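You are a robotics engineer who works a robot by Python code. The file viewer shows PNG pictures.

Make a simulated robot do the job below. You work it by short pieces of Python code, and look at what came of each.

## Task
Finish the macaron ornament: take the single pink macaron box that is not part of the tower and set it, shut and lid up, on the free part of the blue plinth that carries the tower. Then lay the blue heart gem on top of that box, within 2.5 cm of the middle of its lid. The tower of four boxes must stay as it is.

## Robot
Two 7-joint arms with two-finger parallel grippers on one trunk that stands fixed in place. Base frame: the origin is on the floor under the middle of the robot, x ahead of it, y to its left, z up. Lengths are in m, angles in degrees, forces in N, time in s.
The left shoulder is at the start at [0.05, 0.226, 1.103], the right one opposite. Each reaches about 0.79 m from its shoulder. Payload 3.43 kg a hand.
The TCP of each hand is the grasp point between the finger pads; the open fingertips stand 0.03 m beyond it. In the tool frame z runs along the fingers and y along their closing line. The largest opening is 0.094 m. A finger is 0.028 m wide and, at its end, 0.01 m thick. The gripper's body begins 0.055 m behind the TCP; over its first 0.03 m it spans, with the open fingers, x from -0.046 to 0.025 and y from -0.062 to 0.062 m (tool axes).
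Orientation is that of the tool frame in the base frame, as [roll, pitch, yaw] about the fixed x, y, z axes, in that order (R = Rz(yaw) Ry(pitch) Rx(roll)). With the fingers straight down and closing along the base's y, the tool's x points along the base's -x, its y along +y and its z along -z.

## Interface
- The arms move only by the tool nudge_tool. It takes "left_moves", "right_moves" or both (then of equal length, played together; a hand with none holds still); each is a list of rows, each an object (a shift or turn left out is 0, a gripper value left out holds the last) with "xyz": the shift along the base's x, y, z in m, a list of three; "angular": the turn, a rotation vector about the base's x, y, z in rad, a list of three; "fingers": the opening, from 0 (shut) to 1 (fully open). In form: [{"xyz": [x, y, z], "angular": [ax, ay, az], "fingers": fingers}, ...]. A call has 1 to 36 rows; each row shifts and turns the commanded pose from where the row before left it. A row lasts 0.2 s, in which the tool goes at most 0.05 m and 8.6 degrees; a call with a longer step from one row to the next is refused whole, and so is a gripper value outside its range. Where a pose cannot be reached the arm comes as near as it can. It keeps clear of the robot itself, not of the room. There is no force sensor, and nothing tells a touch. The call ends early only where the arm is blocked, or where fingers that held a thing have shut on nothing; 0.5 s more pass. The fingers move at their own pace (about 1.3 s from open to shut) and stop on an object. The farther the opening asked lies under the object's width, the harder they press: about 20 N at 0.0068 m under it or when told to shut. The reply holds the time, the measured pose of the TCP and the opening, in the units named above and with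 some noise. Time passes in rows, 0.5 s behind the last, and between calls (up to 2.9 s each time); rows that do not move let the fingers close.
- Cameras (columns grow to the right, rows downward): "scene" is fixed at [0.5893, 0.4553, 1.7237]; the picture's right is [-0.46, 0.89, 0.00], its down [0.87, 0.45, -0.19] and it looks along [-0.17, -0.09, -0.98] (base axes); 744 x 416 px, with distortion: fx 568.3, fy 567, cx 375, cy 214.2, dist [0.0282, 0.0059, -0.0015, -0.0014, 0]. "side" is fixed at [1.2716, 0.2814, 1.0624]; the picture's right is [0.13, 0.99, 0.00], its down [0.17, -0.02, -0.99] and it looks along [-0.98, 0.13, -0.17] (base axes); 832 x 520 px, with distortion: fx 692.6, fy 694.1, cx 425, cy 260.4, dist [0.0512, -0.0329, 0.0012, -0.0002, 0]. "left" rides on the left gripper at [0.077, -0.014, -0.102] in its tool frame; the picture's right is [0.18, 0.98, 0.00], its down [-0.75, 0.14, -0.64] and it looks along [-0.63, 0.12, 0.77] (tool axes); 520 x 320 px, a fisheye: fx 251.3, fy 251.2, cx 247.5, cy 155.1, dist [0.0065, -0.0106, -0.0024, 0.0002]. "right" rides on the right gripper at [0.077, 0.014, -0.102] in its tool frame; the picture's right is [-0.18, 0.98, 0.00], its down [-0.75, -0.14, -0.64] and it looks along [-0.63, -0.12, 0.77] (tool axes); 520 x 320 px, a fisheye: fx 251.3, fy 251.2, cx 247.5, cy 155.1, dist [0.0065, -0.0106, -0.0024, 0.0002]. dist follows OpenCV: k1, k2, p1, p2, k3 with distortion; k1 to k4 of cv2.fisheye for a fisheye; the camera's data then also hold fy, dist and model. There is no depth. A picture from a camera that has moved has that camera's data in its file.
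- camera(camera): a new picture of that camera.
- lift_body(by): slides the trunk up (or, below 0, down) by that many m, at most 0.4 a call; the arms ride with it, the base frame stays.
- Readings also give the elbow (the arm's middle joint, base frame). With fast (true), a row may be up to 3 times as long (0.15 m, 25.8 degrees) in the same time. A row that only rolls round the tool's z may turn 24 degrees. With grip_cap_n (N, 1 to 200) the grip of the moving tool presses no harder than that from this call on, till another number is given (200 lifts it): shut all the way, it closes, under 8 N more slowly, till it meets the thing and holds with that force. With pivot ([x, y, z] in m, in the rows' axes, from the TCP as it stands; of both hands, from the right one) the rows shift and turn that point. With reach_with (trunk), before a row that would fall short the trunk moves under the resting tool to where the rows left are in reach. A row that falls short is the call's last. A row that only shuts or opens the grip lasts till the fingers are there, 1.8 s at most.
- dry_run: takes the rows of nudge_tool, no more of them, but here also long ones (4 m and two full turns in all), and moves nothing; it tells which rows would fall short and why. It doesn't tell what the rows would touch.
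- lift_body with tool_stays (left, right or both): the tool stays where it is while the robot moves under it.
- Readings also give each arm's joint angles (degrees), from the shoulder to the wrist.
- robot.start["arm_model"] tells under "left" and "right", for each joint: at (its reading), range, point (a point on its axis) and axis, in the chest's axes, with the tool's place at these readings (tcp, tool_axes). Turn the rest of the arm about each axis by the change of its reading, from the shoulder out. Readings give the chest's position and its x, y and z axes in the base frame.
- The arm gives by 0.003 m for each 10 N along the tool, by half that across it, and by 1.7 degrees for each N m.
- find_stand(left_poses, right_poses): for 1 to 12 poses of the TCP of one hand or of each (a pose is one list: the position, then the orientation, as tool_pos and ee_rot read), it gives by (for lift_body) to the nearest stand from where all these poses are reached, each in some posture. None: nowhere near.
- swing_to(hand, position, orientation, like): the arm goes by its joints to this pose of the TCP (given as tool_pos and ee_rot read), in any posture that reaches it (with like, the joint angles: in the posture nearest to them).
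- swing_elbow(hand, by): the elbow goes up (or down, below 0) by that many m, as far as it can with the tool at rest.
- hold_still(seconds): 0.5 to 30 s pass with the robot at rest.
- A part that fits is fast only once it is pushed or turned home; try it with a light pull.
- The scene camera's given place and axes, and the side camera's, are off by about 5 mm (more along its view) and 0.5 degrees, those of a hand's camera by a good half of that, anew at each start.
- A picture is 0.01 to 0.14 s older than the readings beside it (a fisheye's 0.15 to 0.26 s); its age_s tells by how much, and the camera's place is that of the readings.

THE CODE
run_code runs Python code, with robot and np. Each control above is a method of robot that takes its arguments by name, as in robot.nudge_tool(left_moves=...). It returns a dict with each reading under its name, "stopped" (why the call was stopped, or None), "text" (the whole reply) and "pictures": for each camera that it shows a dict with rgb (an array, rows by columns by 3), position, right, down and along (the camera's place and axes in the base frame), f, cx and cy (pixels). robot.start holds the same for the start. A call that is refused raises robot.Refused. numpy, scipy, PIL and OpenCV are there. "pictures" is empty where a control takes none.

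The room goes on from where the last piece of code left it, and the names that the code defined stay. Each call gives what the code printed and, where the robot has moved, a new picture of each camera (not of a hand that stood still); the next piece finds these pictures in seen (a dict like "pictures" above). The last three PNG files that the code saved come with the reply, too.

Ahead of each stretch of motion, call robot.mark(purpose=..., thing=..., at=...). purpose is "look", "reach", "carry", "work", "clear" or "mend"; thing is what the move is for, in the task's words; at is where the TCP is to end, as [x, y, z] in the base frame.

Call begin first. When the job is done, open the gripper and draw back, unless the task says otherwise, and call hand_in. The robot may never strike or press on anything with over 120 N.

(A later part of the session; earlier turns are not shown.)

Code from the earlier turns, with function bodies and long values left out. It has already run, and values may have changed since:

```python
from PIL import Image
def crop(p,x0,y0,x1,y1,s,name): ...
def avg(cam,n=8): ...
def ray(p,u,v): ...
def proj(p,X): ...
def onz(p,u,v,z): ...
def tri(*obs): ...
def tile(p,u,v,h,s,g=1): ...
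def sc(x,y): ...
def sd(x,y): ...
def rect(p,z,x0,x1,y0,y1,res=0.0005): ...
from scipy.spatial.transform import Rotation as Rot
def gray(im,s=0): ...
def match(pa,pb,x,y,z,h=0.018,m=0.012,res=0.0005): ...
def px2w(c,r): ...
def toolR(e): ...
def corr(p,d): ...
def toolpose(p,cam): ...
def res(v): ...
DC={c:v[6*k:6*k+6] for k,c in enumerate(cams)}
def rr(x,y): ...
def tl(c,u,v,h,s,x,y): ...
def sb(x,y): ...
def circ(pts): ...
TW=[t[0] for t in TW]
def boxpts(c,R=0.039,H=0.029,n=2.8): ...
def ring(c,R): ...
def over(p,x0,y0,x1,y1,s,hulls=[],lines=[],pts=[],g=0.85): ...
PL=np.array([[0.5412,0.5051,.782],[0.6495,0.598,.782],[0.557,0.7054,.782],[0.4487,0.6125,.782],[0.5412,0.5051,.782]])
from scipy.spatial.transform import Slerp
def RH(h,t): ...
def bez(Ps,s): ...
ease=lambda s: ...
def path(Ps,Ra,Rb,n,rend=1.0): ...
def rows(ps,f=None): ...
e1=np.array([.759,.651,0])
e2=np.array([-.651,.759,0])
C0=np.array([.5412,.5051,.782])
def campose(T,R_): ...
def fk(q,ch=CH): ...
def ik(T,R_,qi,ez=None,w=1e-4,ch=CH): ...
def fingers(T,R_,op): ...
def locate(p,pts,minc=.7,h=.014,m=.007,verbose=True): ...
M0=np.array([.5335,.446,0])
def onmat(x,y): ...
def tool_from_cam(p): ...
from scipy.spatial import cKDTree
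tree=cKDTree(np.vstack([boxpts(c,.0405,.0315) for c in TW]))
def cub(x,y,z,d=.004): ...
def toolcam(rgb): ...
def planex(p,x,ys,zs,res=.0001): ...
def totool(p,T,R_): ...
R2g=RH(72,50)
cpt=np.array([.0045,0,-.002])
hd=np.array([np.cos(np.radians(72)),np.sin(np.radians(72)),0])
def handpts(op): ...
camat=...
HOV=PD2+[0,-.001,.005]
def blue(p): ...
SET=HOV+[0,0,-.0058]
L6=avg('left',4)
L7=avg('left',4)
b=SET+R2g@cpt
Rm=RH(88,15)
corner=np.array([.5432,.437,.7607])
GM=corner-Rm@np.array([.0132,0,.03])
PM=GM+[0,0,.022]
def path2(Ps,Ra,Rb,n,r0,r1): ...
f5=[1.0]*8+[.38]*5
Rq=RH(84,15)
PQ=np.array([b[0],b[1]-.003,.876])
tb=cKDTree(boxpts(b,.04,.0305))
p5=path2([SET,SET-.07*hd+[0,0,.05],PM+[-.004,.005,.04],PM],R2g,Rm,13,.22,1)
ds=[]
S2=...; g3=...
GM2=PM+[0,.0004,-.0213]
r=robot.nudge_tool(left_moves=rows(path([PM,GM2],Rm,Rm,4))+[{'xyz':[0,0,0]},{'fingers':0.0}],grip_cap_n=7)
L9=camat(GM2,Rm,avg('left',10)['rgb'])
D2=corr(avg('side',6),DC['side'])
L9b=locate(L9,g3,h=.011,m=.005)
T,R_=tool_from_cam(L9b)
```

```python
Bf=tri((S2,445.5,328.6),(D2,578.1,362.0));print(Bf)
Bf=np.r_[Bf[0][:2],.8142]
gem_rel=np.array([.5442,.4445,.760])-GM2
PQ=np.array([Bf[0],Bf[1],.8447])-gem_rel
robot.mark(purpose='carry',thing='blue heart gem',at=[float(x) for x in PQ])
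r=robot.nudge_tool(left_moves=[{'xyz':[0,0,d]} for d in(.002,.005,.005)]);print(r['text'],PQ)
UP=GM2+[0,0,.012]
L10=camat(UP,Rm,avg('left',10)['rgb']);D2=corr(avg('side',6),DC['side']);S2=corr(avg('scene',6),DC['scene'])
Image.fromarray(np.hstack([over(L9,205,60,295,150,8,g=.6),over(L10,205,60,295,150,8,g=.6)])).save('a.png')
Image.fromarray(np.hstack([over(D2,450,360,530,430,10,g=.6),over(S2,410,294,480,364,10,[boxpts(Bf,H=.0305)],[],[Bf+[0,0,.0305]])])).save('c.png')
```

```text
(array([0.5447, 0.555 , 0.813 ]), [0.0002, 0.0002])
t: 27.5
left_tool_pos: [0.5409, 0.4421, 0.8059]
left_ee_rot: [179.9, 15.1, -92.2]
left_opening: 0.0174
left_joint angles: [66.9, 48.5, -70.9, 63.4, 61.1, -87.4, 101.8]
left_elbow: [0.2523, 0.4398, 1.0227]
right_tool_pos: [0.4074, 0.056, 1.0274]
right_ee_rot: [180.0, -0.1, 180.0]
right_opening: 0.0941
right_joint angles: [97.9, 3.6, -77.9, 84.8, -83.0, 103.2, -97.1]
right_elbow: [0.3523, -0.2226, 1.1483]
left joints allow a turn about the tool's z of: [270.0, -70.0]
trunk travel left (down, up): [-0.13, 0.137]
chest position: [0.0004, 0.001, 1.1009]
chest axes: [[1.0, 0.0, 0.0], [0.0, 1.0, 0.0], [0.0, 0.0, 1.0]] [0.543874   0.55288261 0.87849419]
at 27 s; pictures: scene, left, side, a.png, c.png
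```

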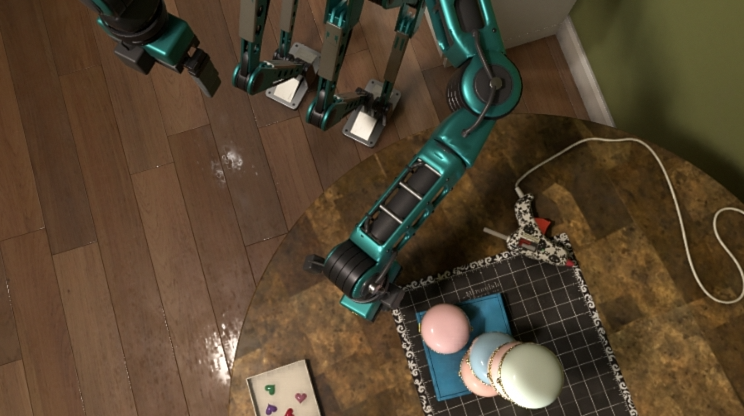

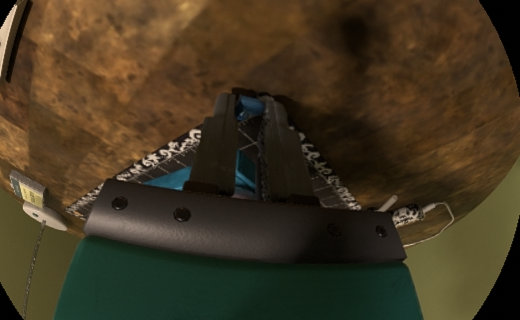

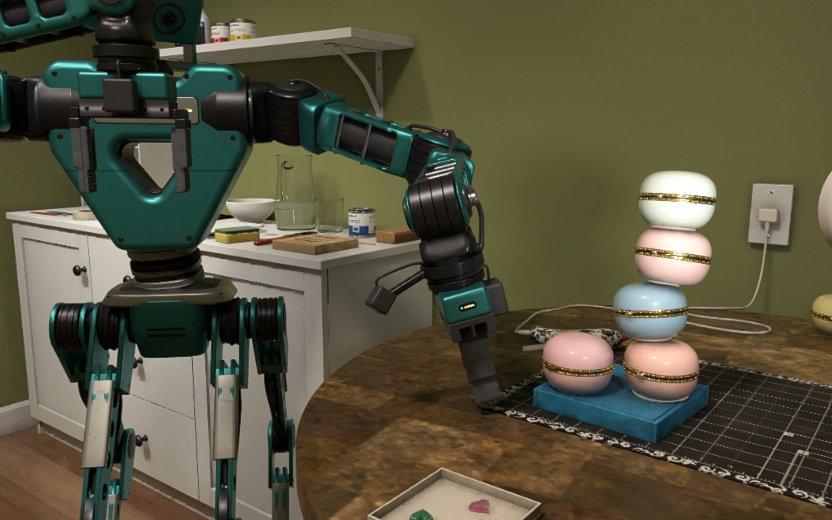

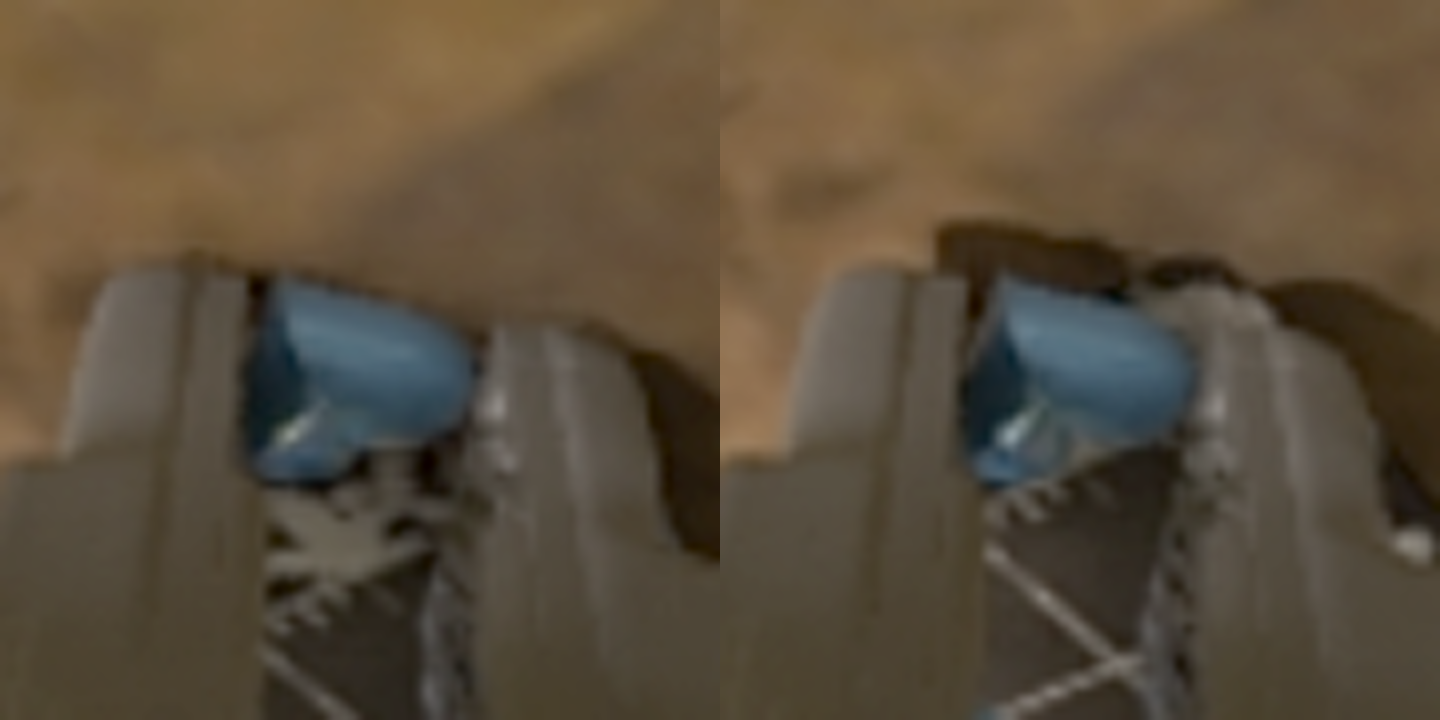

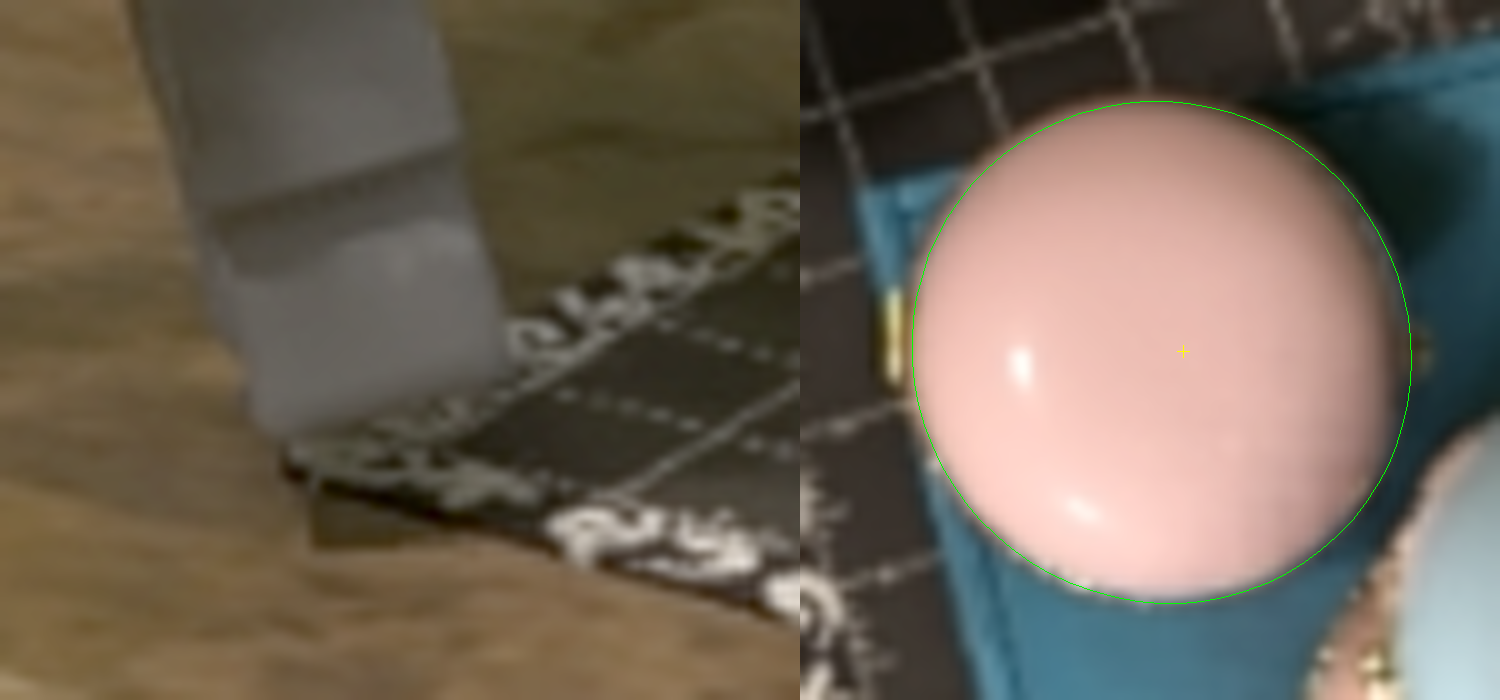

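```python
Bf=np.array([.5445,.5543,.8142]);tb=cKDTree(boxpts(Bf,.04,.0305))
PQ=np.array([Bf[0]+.001,Bf[1],.8447])-gem_rel;HQ=PQ+[0,0,.005]
p6=path([UP,UP+[0,0,.085],HQ+[0,-.025,.045],HQ],Rm,Rm,12)
o=[]
for T,R_ in p6+[(PQ,Rm)]:
    H=handpts(.0174)@R_.T+T;o.append((*T,tb.query(H)[0].min(),tree.query(H)[0].min()))
o=np.array(o);print(o.round(4))
if o[:-1,3].min()>.004 and o[:,4].min()>.015:
    robot.mark(purpose='carry',thing='blue heart gem',at=[float(x) for x in PQ])
    r=robot.nudge_tool(left_moves=rows(p6));print(r['text'],HQ)
    L11=camat(HQ,Rm,avg('left',10)['rgb']);D2=corr(avg('side',8),DC['side'])
    Image.fromarray(over(L11,160,10,340,170,7,[boxpts(Bf,H=.0305)],[ring(Bf,.04)],[Bf+[0,0,.0305]],g=.7)).save('a.png')
    Image.fromarray(over(D2,530,290,630,370,12,[],fingers(HQ,Rm,.019),[Bf+[0,0,.0305]],g=.7)).save('c.png')
```

```text
[[0.5434 0.4424 0.8058 0.0565 0.1196]
 [0.5434 0.4424 0.8088 0.0557 0.1195]
 [0.5434 0.4429 0.8176 0.053  0.1192]
 [0.5434 0.4451 0.8314 0.049  0.1182]
 [0.5435 0.4506 0.8488 0.0437 0.1162]
 [0.5436 0.4606 0.8675 0.0377 0.1125]
 [0.5439 0.4757 0.8846 0.0339 0.0964]
 [0.5441 0.4948 0.897  0.0333 0.0769]
 [0.5444 0.5152 0.9025 0.0326 0.0566]
 [0.5446 0.5332 0.9002 0.0258 0.0386]
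 [0.5446 0.545  0.8928 0.0165 0.0268]
 [0.5447 0.5506 0.8861 0.0094 0.0218]
 [0.5447 0.5522 0.8835 0.0067 0.0207]
 [0.5447 0.5522 0.8785 0.0018 0.0219]]
max step 0.0228 0.0
t: 30.2
left_tool_pos: [0.5439, 0.5531, 0.8846]
left_ee_rot: [179.9, 15.1, -92.3]
left_opening: 0.0174
left_joint angles: [76.7, 50.9, -68.7, 45.9, 61.6, -89.6, 80.8]
left_elbow: [0.2536, 0.4491, 1.0638]
right_tool_pos: [0.4074, 0.056, 1.0274]
right_ee_rot: [180.0, -0.1, 180.0]
right_opening: 0.0941
right_joint angles: [97.9, 3.6, -77.9, 84.9, -83.1, 103.1, -97.1]
right_elbow: [0.3523, -0.2226, 1.1483]
left joints allow a turn about the tool's z of: [250.0, -90.0]
trunk travel left (down, up): [-0.13, 0.137]
chest position: [-0.0003, -0.0004, 1.1026]
chest axes: [[1.0, 0.0, 0.0], [0.0, 1.0, -0.0001], [0.0, 0.0001, 1.0]] [0.544674   0.55218261 0.88349419]
at 30 s; pictures: scene, left, side, a.png, c.png
```

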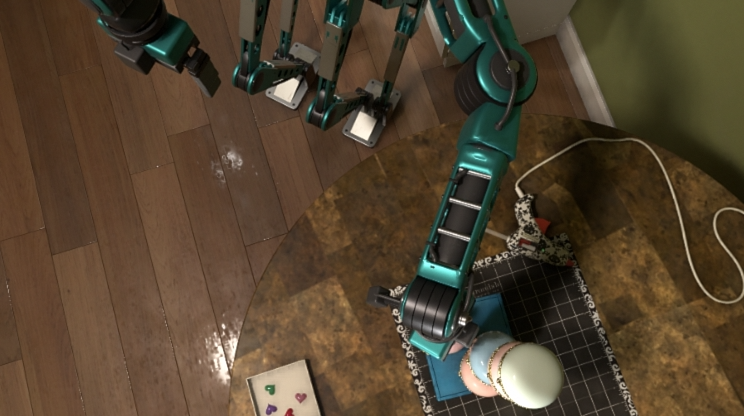

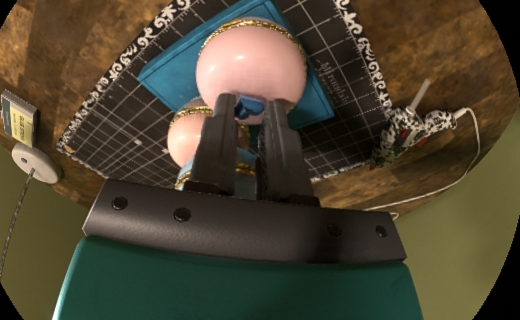

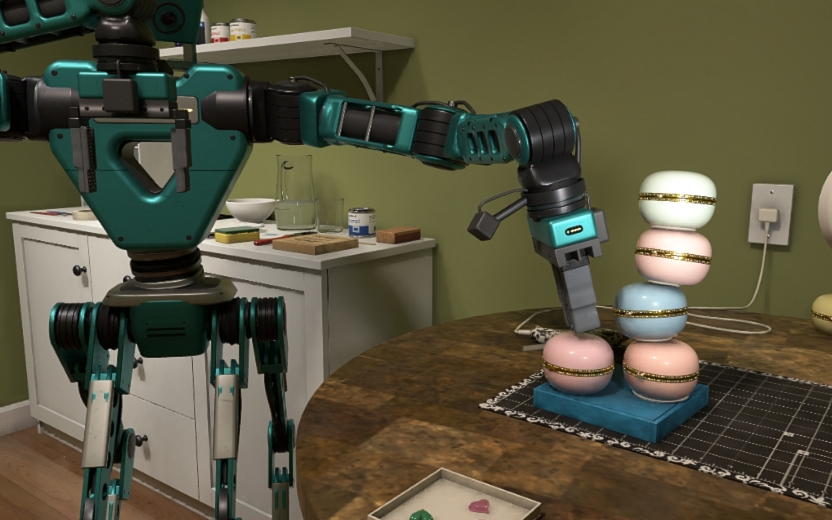

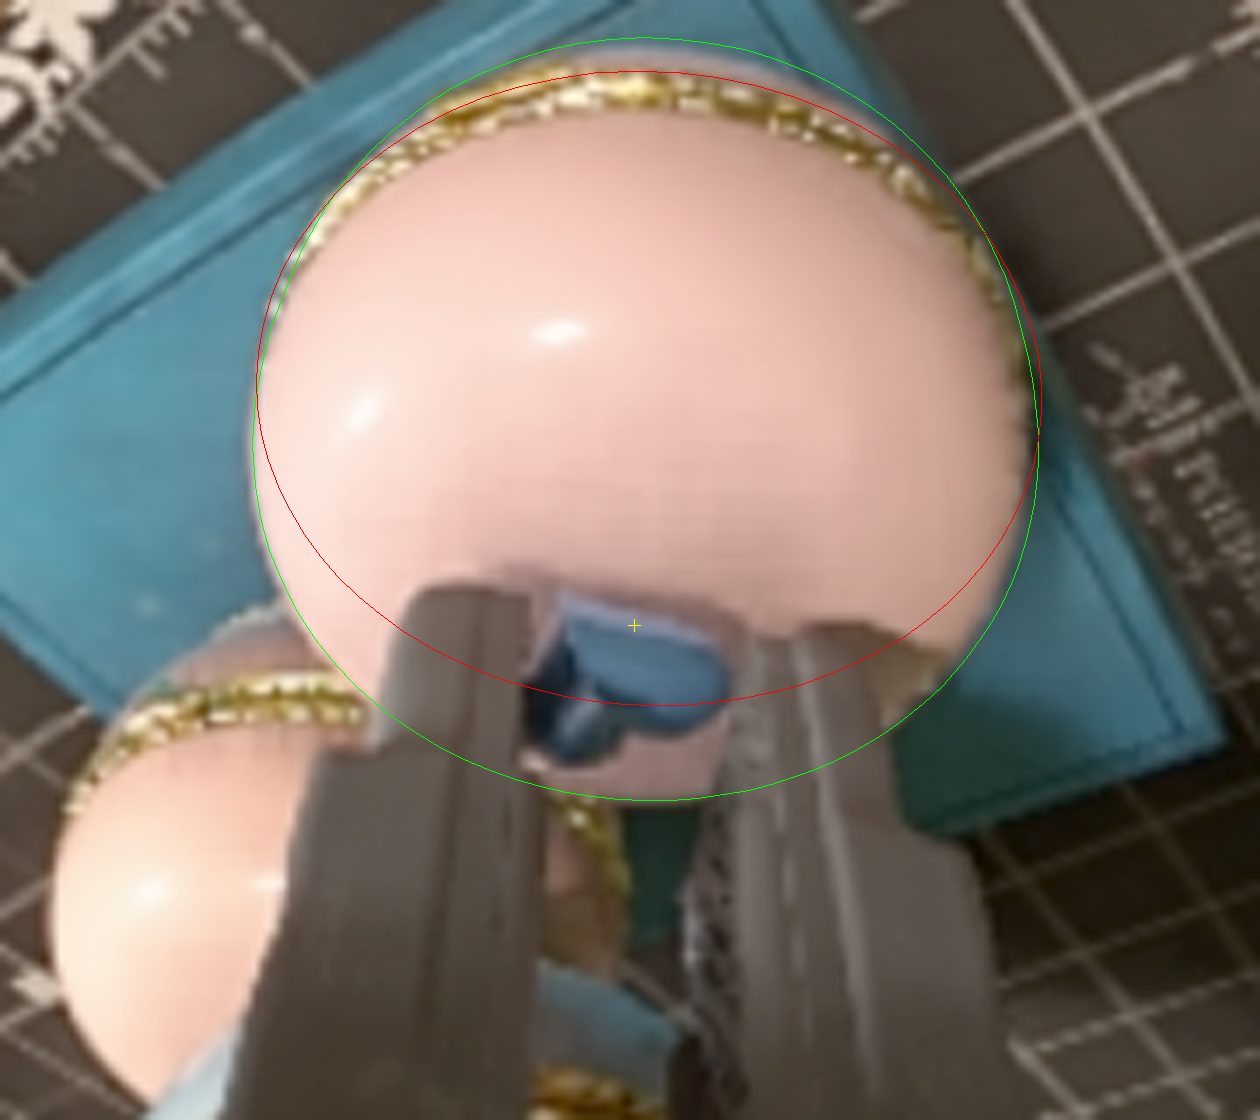

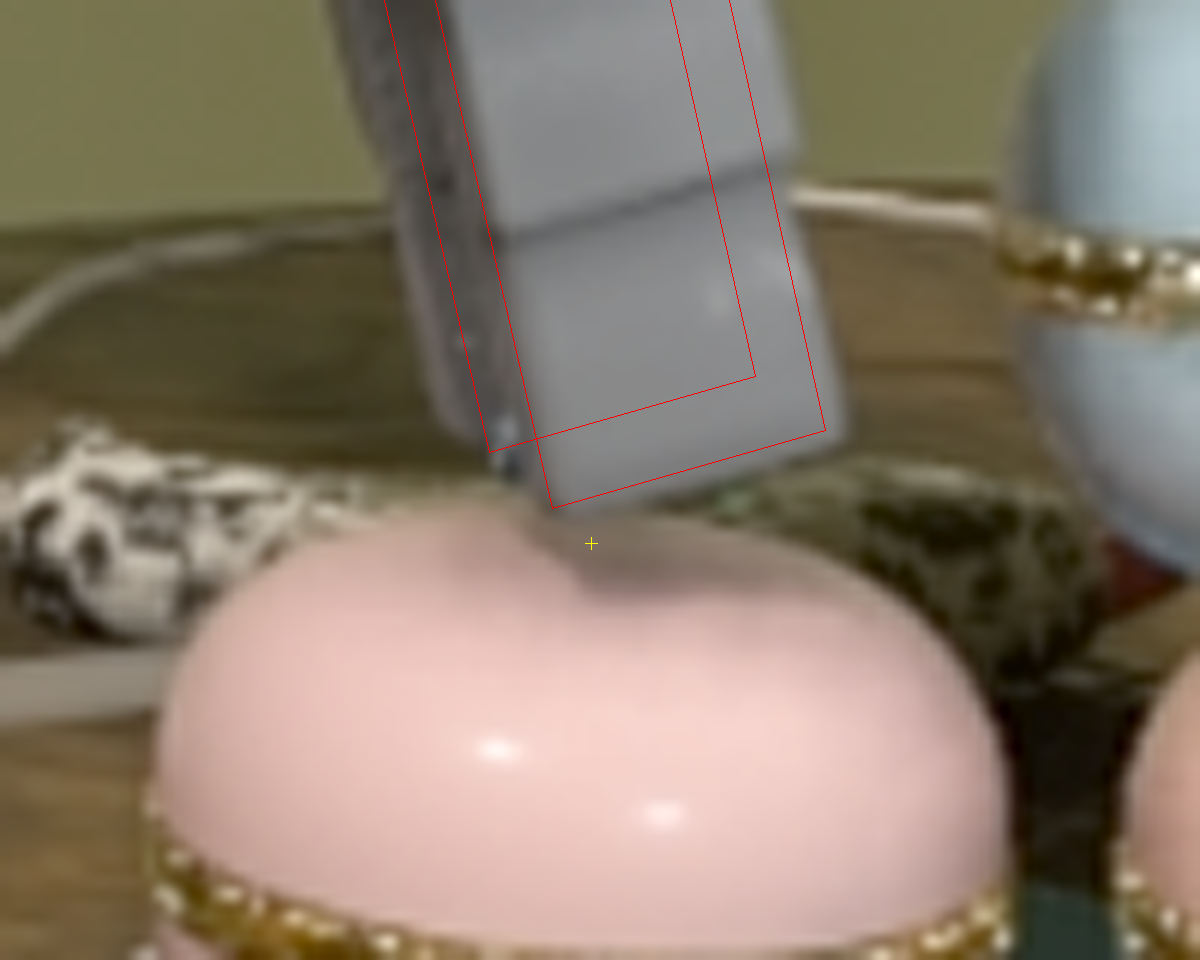

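```python
SQ=HQ+[0,0,-.006]
robot.mark(purpose='carry',thing='blue heart gem',at=[float(x) for x in SQ])
r=robot.nudge_tool(left_moves=[{'xyz':[0,0,-d]} for d in(.0026,.0022,.0012)]);print(r['left_tool_pos'],r['left_opening'],r['stopped'])
END=np.array([.50,.44,.95])
p7=path([SQ,SQ-.05*Rm[:,2],END+[.015,.045,0],END],Rm,Rm,9)
mv=[{'fingers':.42}]+rows(p7,[None,None]+[1.0]*7)
print(min(tree.query(handpts(.094)@R_.T+T)[0].min() for T,R_ in p7))
if r['stopped'] is None:
    robot.mark(purpose='clear',thing='blue heart gem',at=[float(x) for x in END])
    r=robot.nudge_tool(left_moves=mv);print(r['text'])
D2=corr(avg('side',8),DC['side']);S2=corr(avg('scene',8),DC['scene'])
Image.fromarray(over(S2,395,275,575,416,7,[boxpts(c) for c in TW],[ring(Bf+[0,0,.0305],.025),PL],[Bf+[0,0,.0305]])).save('a.png')
Image.fromarray(over(D2,500,160,740,450,4,[boxpts(c) for c in TW],[PL])).save('c.png')
```

```text
[0.5442, 0.5521, 0.8768] 0.0174 None
max step 0.0261 0.0
0.031199272767925886
t: 33.9
left_tool_pos: [0.4998, 0.4386, 0.9496]
left_ee_rot: [179.9, 15.2, -92.0]
left_opening: 0.0937
left_joint angles: [77.9, 58.6, -66.3, 82.0, 66.8, -106.8, 105.4]
left_elbow: [0.221, 0.4753, 1.0737]
right_tool_pos: [0.4074, 0.0559, 1.0274]
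right_ee_rot: [180.0, -0.1, 180.0]
right_opening: 0.0941
right_joint angles: [97.8, 3.6, -78.0, 84.9, -83.1, 103.1, -97.0]
right_elbow: [0.351, -0.2254, 1.1504]
left joints allow a turn about the tool's z of: [280.0, -70.0]
trunk travel left (down, up): [-0.13, 0.137]
chest position: [-0.0003, -0.0004, 1.103]
chest axes: [[1.0, 0.0, 0.0], [0.0, 1.0, 0.0], [0.0, 0.0, 1.0]]
at 34 s; pictures: scene, left, side, a.png, c.png
```

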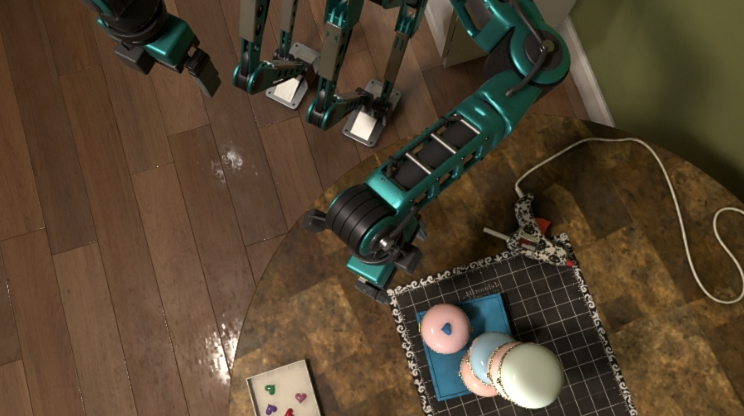

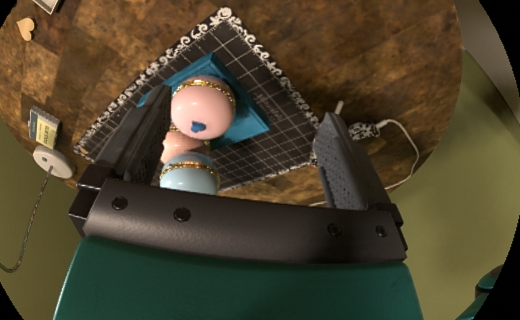

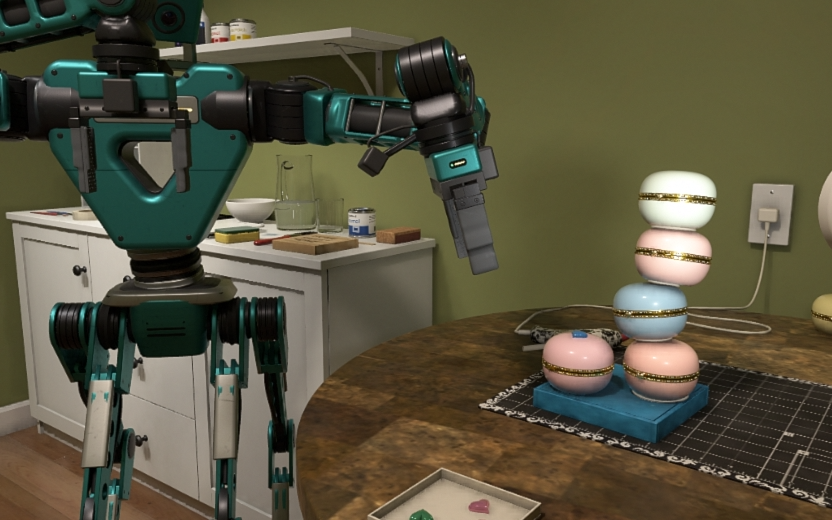

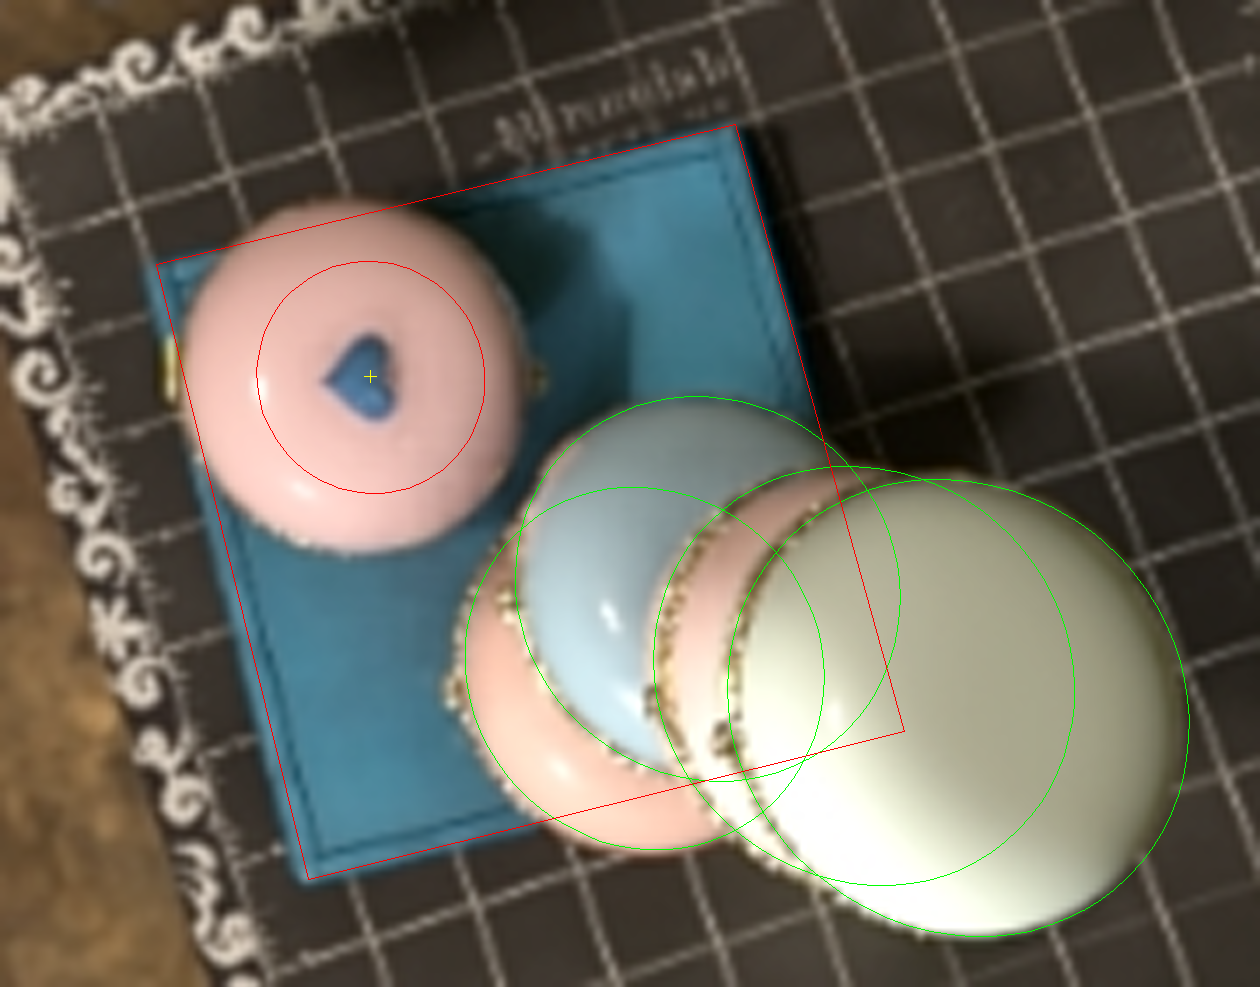

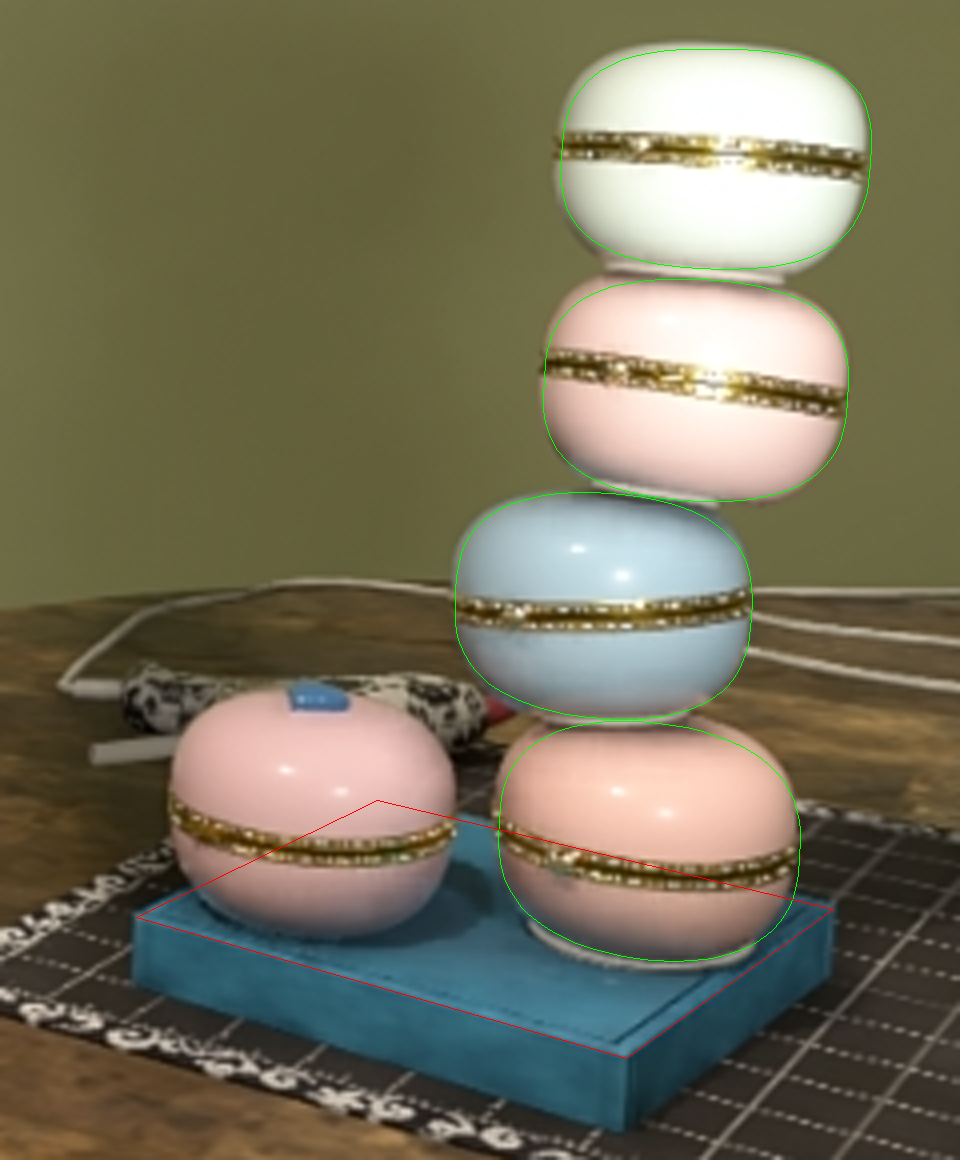

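Request:
hand_in()

```text
Handed in.
```

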